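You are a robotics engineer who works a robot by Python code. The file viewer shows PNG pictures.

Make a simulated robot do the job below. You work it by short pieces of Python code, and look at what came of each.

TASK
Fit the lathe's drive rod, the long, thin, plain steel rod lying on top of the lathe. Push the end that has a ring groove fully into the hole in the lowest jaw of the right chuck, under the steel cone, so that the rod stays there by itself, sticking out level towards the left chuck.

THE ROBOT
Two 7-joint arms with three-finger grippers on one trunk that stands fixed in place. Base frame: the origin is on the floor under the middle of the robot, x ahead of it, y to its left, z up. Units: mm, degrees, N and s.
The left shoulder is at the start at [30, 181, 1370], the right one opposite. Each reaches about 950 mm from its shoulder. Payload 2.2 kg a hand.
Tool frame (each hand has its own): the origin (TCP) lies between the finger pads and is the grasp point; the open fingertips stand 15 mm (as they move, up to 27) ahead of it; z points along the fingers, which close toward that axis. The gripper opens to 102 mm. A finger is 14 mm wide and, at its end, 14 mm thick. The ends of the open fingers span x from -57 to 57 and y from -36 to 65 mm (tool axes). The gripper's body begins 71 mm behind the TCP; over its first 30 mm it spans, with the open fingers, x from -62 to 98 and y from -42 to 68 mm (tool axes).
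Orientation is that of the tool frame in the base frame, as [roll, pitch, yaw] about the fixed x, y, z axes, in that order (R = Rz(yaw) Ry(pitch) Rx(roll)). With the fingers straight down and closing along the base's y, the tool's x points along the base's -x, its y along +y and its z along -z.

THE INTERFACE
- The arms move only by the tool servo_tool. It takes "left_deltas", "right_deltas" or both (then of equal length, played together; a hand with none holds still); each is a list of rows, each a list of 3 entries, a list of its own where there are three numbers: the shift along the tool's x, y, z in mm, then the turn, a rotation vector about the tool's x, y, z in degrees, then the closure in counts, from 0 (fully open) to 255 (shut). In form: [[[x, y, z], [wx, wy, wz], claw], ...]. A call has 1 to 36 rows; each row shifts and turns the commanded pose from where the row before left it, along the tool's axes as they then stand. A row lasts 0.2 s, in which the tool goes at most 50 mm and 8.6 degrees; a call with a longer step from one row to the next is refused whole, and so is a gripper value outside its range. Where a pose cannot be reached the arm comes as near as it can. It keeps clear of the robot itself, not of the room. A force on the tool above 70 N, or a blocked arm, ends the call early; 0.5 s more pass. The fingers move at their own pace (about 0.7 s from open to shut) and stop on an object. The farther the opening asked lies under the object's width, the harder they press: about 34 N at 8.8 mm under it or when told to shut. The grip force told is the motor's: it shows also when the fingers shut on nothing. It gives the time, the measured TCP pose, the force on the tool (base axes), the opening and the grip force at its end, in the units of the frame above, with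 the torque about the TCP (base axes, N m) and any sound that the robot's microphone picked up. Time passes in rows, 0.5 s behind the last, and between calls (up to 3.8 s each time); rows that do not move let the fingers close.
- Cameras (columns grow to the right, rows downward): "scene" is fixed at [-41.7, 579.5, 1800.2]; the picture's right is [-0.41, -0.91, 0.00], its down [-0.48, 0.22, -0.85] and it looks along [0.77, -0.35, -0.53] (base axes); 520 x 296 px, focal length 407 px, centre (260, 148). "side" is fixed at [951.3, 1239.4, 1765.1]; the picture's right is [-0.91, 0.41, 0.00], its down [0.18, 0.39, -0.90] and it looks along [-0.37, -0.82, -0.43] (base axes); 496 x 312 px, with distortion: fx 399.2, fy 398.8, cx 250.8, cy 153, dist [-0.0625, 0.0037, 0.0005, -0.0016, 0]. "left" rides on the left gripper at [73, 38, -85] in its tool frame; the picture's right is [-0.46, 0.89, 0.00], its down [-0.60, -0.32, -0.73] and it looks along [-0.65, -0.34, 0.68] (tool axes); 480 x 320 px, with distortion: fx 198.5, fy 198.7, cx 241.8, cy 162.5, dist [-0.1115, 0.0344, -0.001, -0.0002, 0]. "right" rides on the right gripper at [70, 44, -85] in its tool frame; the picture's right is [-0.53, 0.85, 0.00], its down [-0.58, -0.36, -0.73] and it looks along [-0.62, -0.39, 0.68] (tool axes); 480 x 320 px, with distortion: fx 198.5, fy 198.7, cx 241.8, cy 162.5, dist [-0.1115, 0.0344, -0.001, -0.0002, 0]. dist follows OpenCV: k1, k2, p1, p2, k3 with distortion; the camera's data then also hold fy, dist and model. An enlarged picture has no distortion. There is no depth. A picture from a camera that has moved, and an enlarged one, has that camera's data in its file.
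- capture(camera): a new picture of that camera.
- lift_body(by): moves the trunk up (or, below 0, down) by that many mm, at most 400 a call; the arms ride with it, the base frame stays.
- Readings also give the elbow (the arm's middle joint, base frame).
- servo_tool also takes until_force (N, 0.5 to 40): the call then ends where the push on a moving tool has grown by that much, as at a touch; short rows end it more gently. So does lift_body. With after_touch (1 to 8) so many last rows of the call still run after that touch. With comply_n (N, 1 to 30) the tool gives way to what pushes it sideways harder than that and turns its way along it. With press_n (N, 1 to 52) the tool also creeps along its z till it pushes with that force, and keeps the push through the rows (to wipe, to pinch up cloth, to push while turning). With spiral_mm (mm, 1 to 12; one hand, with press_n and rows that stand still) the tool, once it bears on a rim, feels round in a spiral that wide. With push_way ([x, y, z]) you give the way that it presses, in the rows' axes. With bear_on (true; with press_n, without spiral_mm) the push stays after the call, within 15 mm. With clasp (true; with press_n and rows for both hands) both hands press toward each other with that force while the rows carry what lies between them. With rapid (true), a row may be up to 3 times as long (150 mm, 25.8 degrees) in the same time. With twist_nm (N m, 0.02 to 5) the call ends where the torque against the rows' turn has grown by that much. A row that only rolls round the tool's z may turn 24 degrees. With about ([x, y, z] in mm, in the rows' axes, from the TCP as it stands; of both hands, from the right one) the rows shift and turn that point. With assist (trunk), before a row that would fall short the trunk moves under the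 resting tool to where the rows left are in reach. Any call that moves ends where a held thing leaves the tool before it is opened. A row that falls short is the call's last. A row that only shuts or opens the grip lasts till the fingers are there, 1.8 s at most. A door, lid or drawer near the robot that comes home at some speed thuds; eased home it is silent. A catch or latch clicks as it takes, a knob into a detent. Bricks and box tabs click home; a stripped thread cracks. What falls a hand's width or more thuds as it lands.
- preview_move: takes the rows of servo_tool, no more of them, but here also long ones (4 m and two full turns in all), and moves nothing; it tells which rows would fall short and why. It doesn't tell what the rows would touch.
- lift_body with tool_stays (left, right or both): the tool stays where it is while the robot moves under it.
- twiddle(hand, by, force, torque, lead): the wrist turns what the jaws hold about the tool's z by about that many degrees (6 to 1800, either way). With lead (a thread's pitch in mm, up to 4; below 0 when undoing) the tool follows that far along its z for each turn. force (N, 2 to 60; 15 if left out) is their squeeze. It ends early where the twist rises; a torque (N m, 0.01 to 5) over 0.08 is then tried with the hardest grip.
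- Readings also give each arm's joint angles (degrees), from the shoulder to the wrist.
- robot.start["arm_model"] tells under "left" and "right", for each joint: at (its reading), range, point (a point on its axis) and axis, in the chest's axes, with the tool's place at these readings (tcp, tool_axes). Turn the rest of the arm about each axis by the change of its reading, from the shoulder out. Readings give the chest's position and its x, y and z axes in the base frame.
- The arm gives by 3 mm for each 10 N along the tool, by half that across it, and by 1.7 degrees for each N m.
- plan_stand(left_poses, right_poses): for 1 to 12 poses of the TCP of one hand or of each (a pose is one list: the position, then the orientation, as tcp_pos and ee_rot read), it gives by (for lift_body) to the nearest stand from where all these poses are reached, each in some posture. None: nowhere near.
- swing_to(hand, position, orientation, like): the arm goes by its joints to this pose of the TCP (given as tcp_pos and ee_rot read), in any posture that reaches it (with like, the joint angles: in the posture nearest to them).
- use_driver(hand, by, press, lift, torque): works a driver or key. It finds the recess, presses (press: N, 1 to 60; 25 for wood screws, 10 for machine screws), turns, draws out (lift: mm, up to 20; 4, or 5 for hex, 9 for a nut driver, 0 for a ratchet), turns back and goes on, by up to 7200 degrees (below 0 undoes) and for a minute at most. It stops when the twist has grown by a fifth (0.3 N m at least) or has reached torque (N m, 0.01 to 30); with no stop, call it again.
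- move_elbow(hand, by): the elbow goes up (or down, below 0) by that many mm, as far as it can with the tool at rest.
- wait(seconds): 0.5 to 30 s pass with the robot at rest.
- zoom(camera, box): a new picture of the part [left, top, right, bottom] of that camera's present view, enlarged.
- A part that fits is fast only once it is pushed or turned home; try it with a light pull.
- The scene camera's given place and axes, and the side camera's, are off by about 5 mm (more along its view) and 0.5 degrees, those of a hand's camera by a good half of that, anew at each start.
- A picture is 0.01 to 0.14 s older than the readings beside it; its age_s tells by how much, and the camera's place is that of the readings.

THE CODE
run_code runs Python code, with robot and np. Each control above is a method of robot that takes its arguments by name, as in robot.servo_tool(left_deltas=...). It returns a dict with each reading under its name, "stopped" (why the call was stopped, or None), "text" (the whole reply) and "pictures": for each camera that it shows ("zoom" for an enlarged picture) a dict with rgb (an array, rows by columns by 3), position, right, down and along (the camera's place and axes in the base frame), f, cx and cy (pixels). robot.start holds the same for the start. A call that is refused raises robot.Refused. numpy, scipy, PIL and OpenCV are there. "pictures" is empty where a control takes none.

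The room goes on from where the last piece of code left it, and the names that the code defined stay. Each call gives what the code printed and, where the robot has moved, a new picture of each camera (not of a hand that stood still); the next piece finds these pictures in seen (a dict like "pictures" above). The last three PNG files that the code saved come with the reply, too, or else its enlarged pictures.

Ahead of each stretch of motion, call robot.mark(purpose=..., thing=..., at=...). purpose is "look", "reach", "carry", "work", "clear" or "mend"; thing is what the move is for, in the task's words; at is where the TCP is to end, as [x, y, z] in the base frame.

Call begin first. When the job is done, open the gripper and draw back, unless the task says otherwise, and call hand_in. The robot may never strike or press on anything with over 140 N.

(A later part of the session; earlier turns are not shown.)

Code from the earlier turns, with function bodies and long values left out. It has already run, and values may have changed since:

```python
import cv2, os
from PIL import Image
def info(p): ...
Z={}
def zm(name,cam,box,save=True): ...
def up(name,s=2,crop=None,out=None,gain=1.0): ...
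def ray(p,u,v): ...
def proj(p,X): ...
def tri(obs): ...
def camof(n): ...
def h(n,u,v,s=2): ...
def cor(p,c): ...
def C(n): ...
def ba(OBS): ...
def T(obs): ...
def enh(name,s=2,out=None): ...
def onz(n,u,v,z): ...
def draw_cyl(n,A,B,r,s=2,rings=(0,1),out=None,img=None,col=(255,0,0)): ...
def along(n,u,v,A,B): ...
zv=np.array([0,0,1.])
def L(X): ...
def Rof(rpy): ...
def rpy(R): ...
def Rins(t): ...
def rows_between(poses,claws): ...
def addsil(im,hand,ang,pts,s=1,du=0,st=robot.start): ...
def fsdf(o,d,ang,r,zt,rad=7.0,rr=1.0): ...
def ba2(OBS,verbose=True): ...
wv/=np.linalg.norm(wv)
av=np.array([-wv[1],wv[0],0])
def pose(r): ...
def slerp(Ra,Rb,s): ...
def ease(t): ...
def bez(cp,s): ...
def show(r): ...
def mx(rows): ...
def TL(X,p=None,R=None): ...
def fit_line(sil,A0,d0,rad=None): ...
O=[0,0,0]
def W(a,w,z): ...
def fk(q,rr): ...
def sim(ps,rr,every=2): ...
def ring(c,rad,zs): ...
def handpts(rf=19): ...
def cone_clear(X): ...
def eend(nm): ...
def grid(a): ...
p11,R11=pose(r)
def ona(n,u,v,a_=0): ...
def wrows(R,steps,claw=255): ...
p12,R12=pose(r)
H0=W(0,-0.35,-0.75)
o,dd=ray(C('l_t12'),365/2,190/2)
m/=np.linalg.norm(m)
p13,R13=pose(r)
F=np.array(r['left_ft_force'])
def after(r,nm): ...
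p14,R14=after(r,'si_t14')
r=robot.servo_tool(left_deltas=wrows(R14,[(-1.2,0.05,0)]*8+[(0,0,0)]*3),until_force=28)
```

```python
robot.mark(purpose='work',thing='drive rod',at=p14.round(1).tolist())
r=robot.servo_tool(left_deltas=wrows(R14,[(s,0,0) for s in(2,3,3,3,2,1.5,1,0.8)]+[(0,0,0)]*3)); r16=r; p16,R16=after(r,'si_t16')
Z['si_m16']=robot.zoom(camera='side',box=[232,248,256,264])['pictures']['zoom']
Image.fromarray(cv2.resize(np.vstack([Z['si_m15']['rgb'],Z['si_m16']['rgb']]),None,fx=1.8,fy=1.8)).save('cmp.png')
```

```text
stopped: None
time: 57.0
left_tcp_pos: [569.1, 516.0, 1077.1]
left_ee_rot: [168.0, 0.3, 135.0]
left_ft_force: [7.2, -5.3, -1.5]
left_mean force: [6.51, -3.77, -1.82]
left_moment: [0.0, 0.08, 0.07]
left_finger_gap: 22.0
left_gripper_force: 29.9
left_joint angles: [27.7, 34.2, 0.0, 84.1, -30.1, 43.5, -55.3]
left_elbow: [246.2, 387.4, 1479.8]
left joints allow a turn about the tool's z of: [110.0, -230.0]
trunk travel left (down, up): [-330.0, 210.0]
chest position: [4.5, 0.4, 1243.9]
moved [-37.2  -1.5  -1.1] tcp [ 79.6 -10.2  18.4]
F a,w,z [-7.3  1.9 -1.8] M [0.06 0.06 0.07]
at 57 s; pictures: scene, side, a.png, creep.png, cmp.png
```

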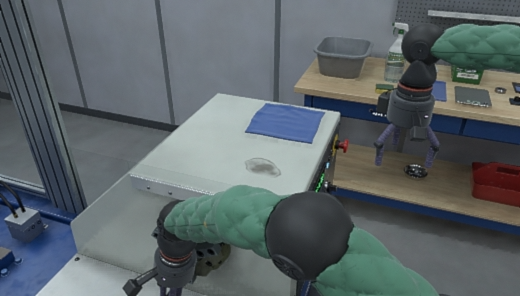

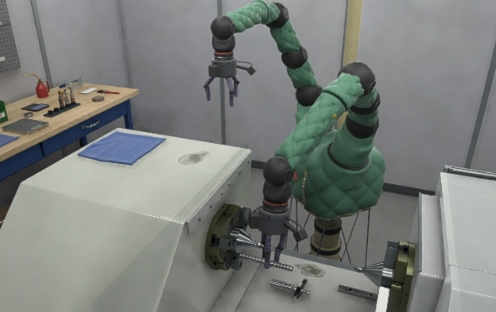

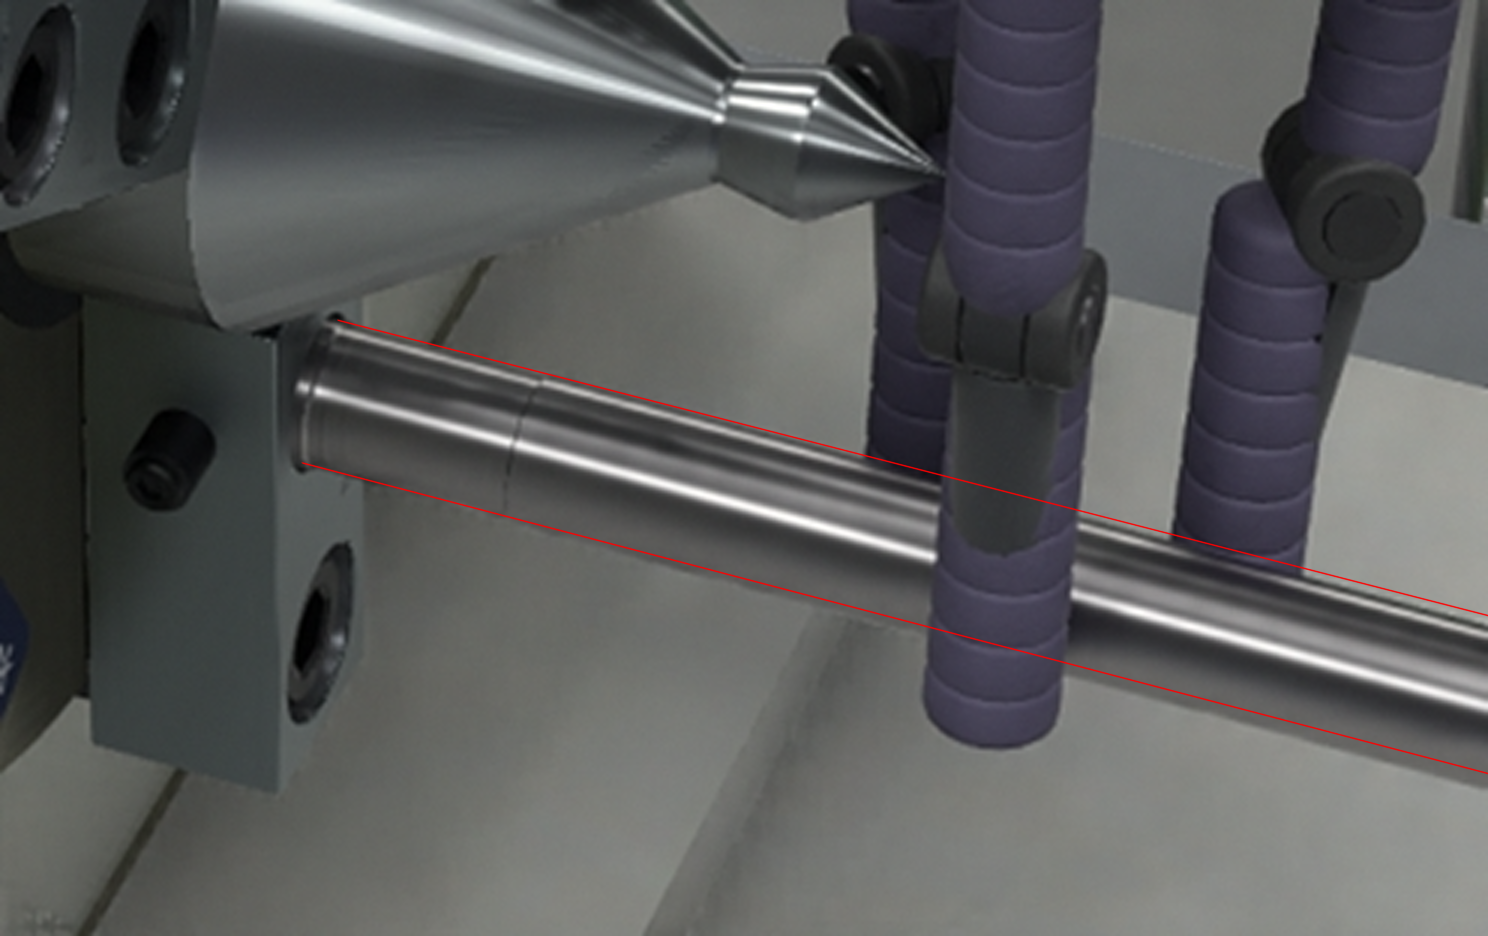

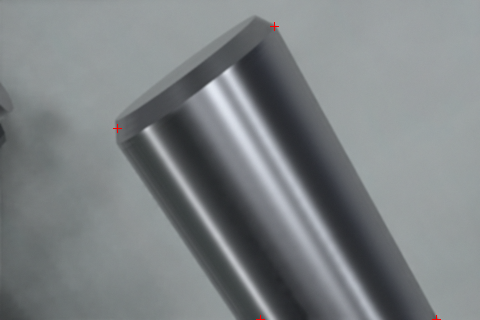

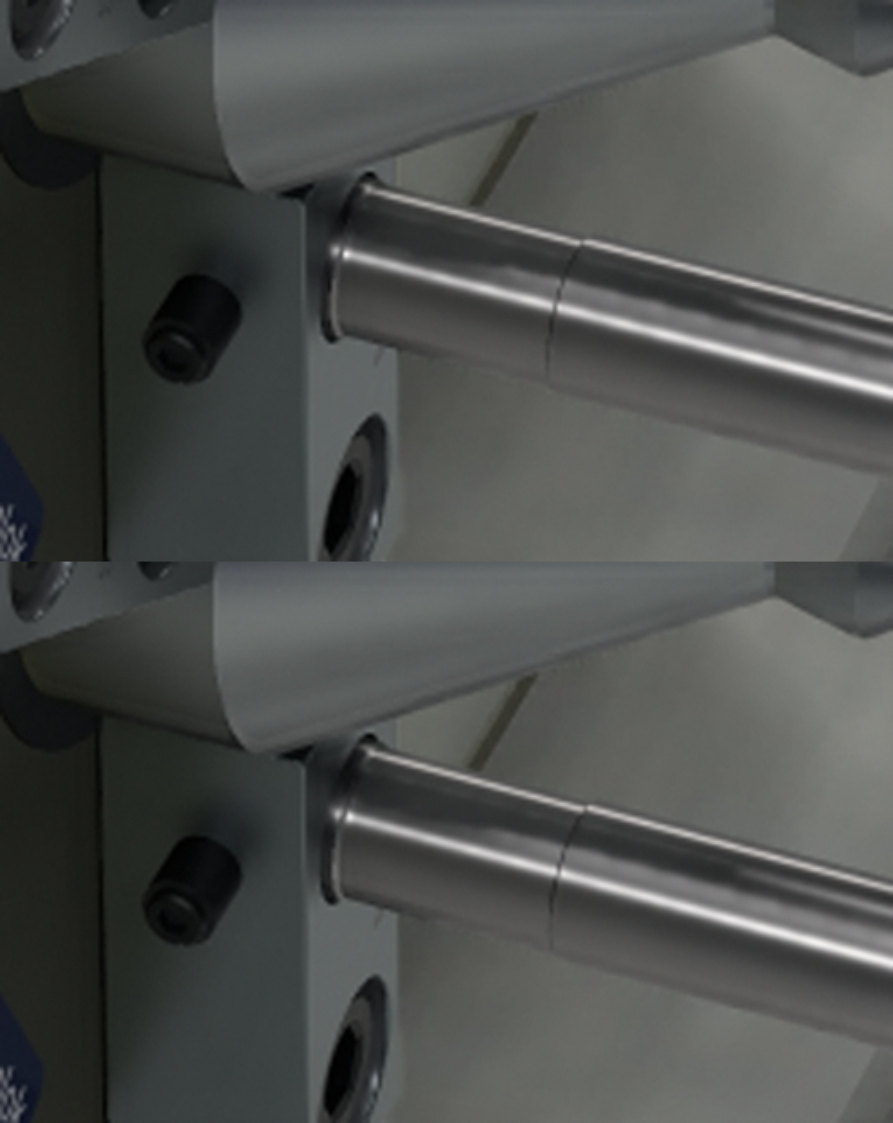

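```python
endp=p16+75*av-45*wv+190*zv
n=13; ps=[(bez([p16,p16+25*av-45*R16[:,2],endp],ease(i/n)),R16) for i in range(n+1)]
def rodclear(X):
    Y=np.c_[(X-H0)@av,(X-H0)@wv,X[:,2]-H0[2]]; return (np.hypot(Y[:,1],Y[:,2])-7.5).min().round(1)
cl=[(float(cone_clear(p+handpts(28)@R.T)[0]),float(rodclear(p+handpts(28)@R.T))) for p,R in ps]; print(cl)
back=rows_between(ps,[148]*9+[100,50,0,0])
rel=wrows(R14,[(-2,0.2,0),(-1.6,0.2,0),(-0.9,0,0)])+[[O,O,148],[O,O,148]]
t=robot.preview_move(left_deltas=rel+back)['text']; print(t)
if 'every row' in t and min(c[0] for c in cl)>5 and min(c[1] for c in cl)>2:
    robot.mark(purpose='clear',thing='drive rod',at=endp.round(1).tolist())
    r=robot.servo_tool(left_deltas=rel); print(r['stopped'],r['left_finger_gap'],r['left_ft_force'],L(pose(r)[0]))
    if r['stopped'] is None and r['left_finger_gap']>36:
        r=robot.servo_tool(left_deltas=back); show(r)
    zm('si_f','side',[225,232,305,284],False); Image.fromarray(draw_cyl('si_f',H0,H0+144*av,7.4,s=3,rings=())).save('a.png')
    zm('sc_f','scene',[130,240,225,296],False); up('sc_f',2,gain=1.4)
    Z['si_m17']=robot.zoom(camera='side',box=[232,248,256,264])['pictures']['zoom']
    Image.fromarray(cv2.resize(np.vstack([Z['si_m15']['rgb'],Z['si_m17']['rgb']]),None,fx=1.8,fy=1.8)).save('cmp.png')
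```

```text
[(11.0, 5.1), (11.0, 5.2), (12.0, 5.5), (15.0, 9.1), (19.0, 18.3), (23.0, 32.5), (29.0, 51.1), (46.0, 73.3), (69.0, 97.6), (94.0, 122.6), (118.0, 146.2), (138.0, 166.1), (152.0, 179.8), (157.0, 184.8)]
every row is in reach
None 40.9 [0.6, -0.8, -0.3] [79.1 -8.4 17.2]
stopped: None
time: 61.6
left_tcp_pos: [484.5, 535.9, 1265.5]
left_ee_rot: [167.9, 0.0, 135.1]
left_ft_force: [0.4, 0.1, -0.1]
left_moment: [0.03, 0.0, -0.02]
left_finger_gap: 99.2
left_gripper_force: 0.2
left_joint angles: [27.2, 15.7, -5.4, 88.8, -23.9, 61.0, -65.6]
left_elbow: [138.1, 355.3, 1564.9]
left joints allow a turn about the tool's z of: [100.0, -230.0]
trunk travel left (down, up): [-330.0, 210.0]
chest position: [3.2, 1.9, 1243.7]
si_f (312, 496, 3) {'position': [951.3, 1239.4, 1765.1], 'right': [-0.9132, 0.4075, 0.0], 'down': [0.1762, 0.3948, -0.9017], 'along': [-0.3674, -0.8235, -0.4323], 'f': 2351.2, 'cx': 162.8, 'cy': -467.0, 'age_s': 0.028}
sc_f (296, 520, 3) {'position': [-41.7, 579.5, 1800.2], 'right': [-0.4143, -0.9102, 0.0], 'down': [-0.4838, 0.2202, -0.847], 'along': [0.7709, -0.3509, -0.5316], 'f': 2149.3, 'cx': 696.1, 'cy': -486.3, 'age_s': 0.017}
at 62 s; pictures: scene, left, side, a.png, sc_f.png, cmp.png
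```

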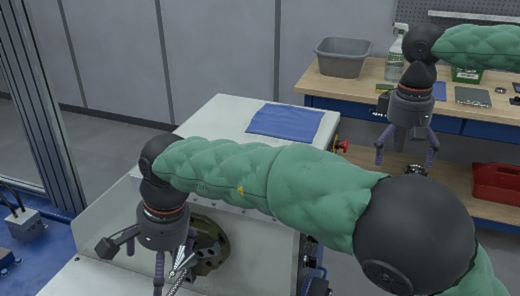

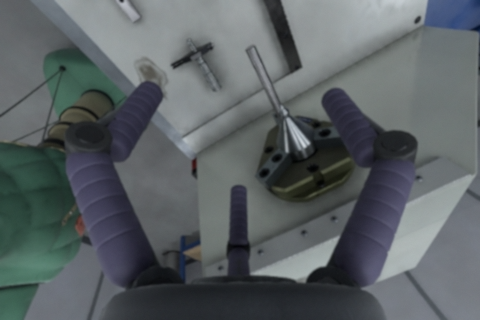

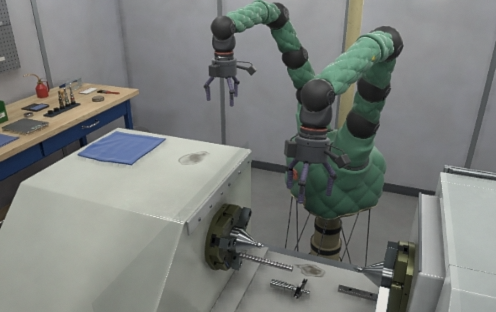

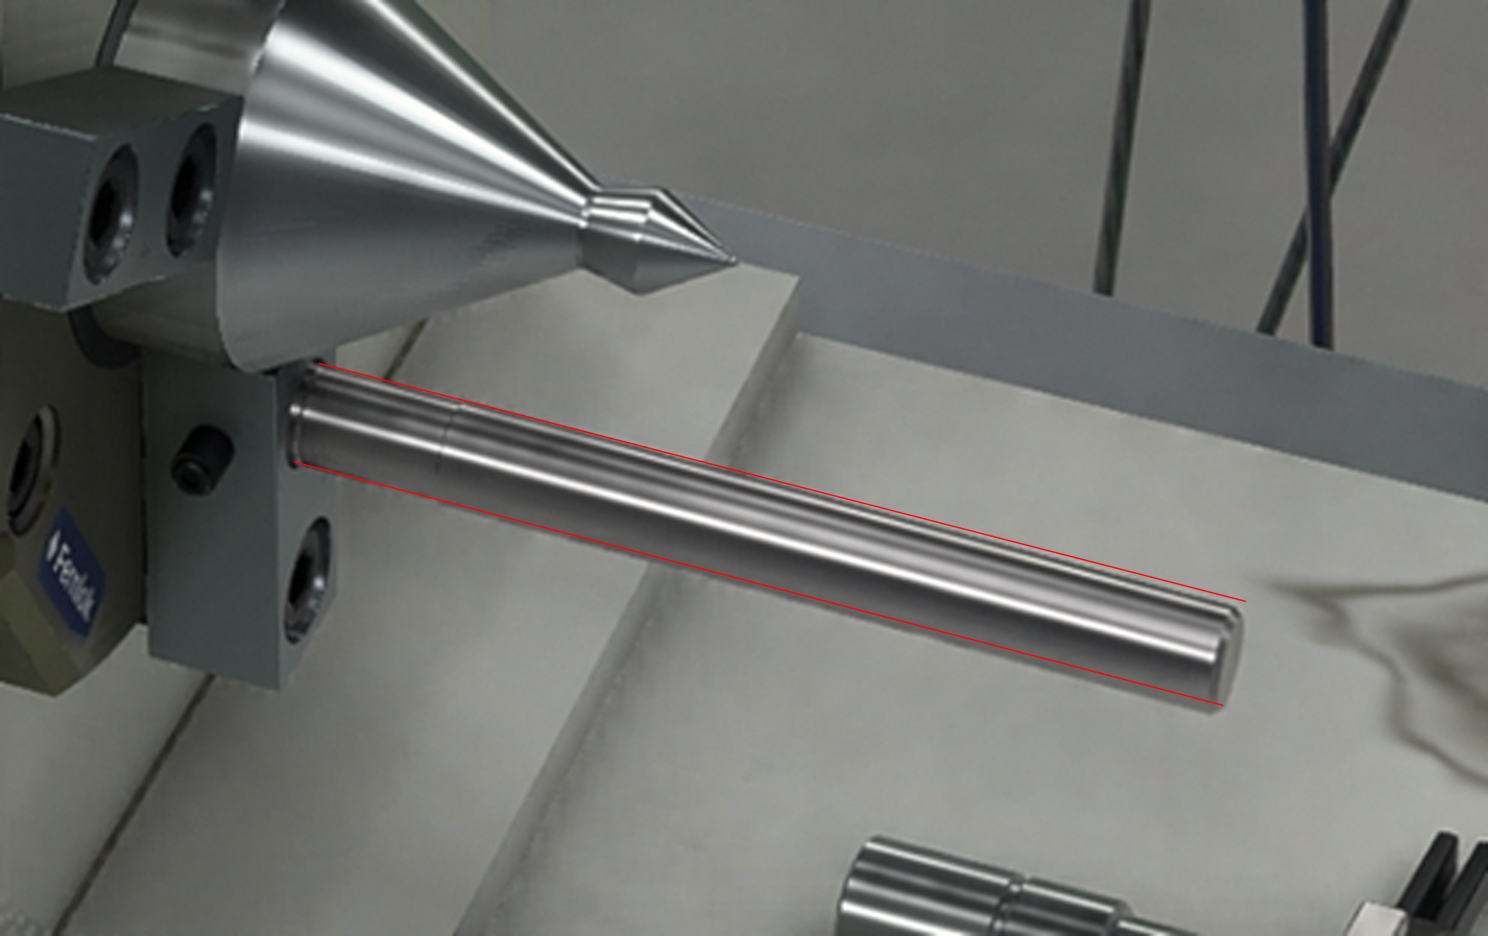

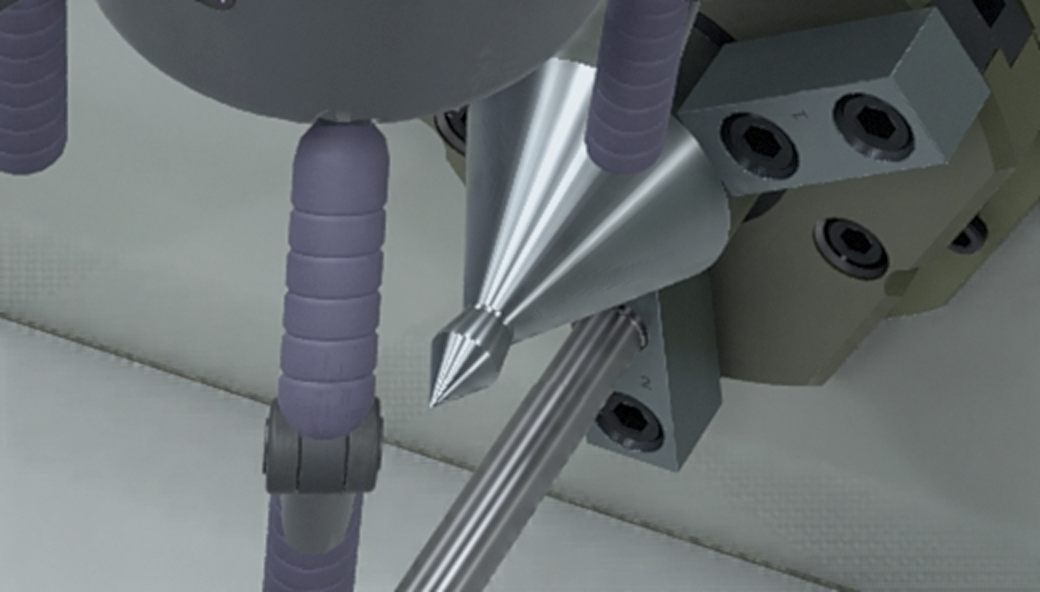

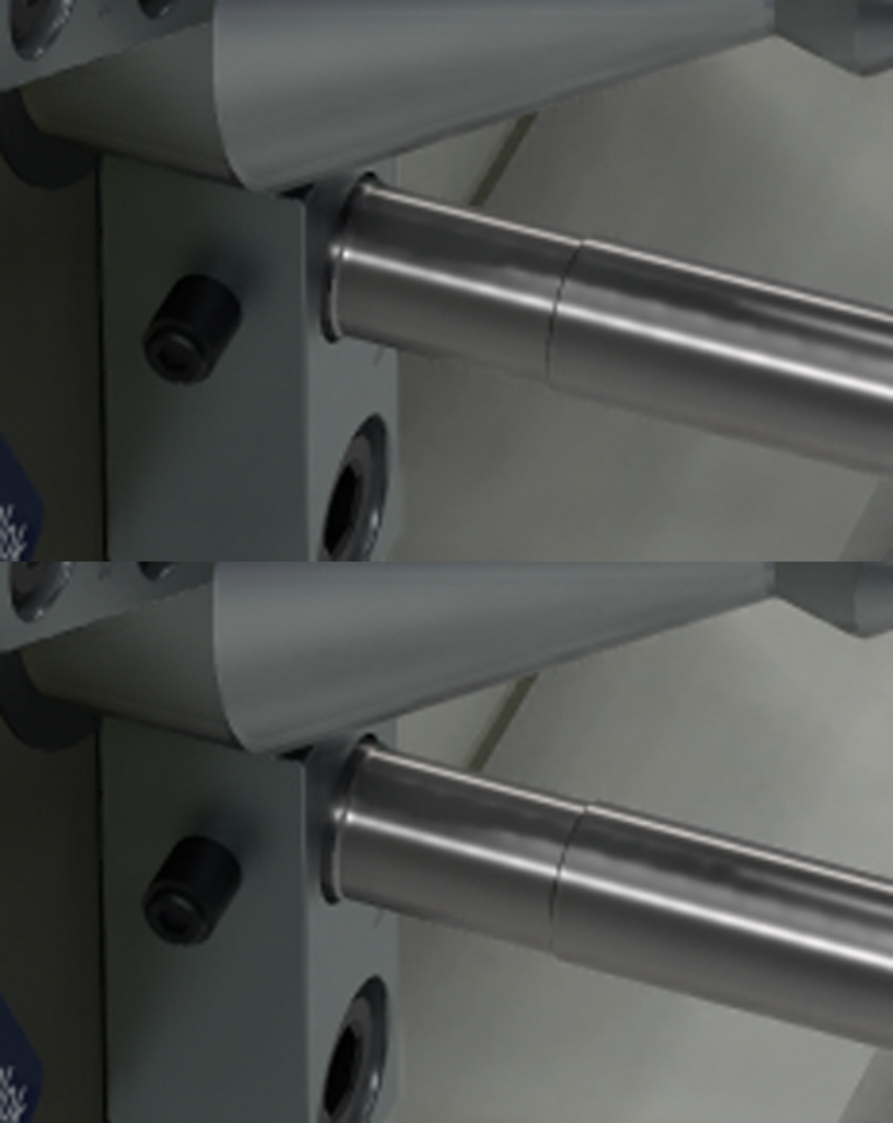

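Request:
hand_in()

```text
Handed in.
```

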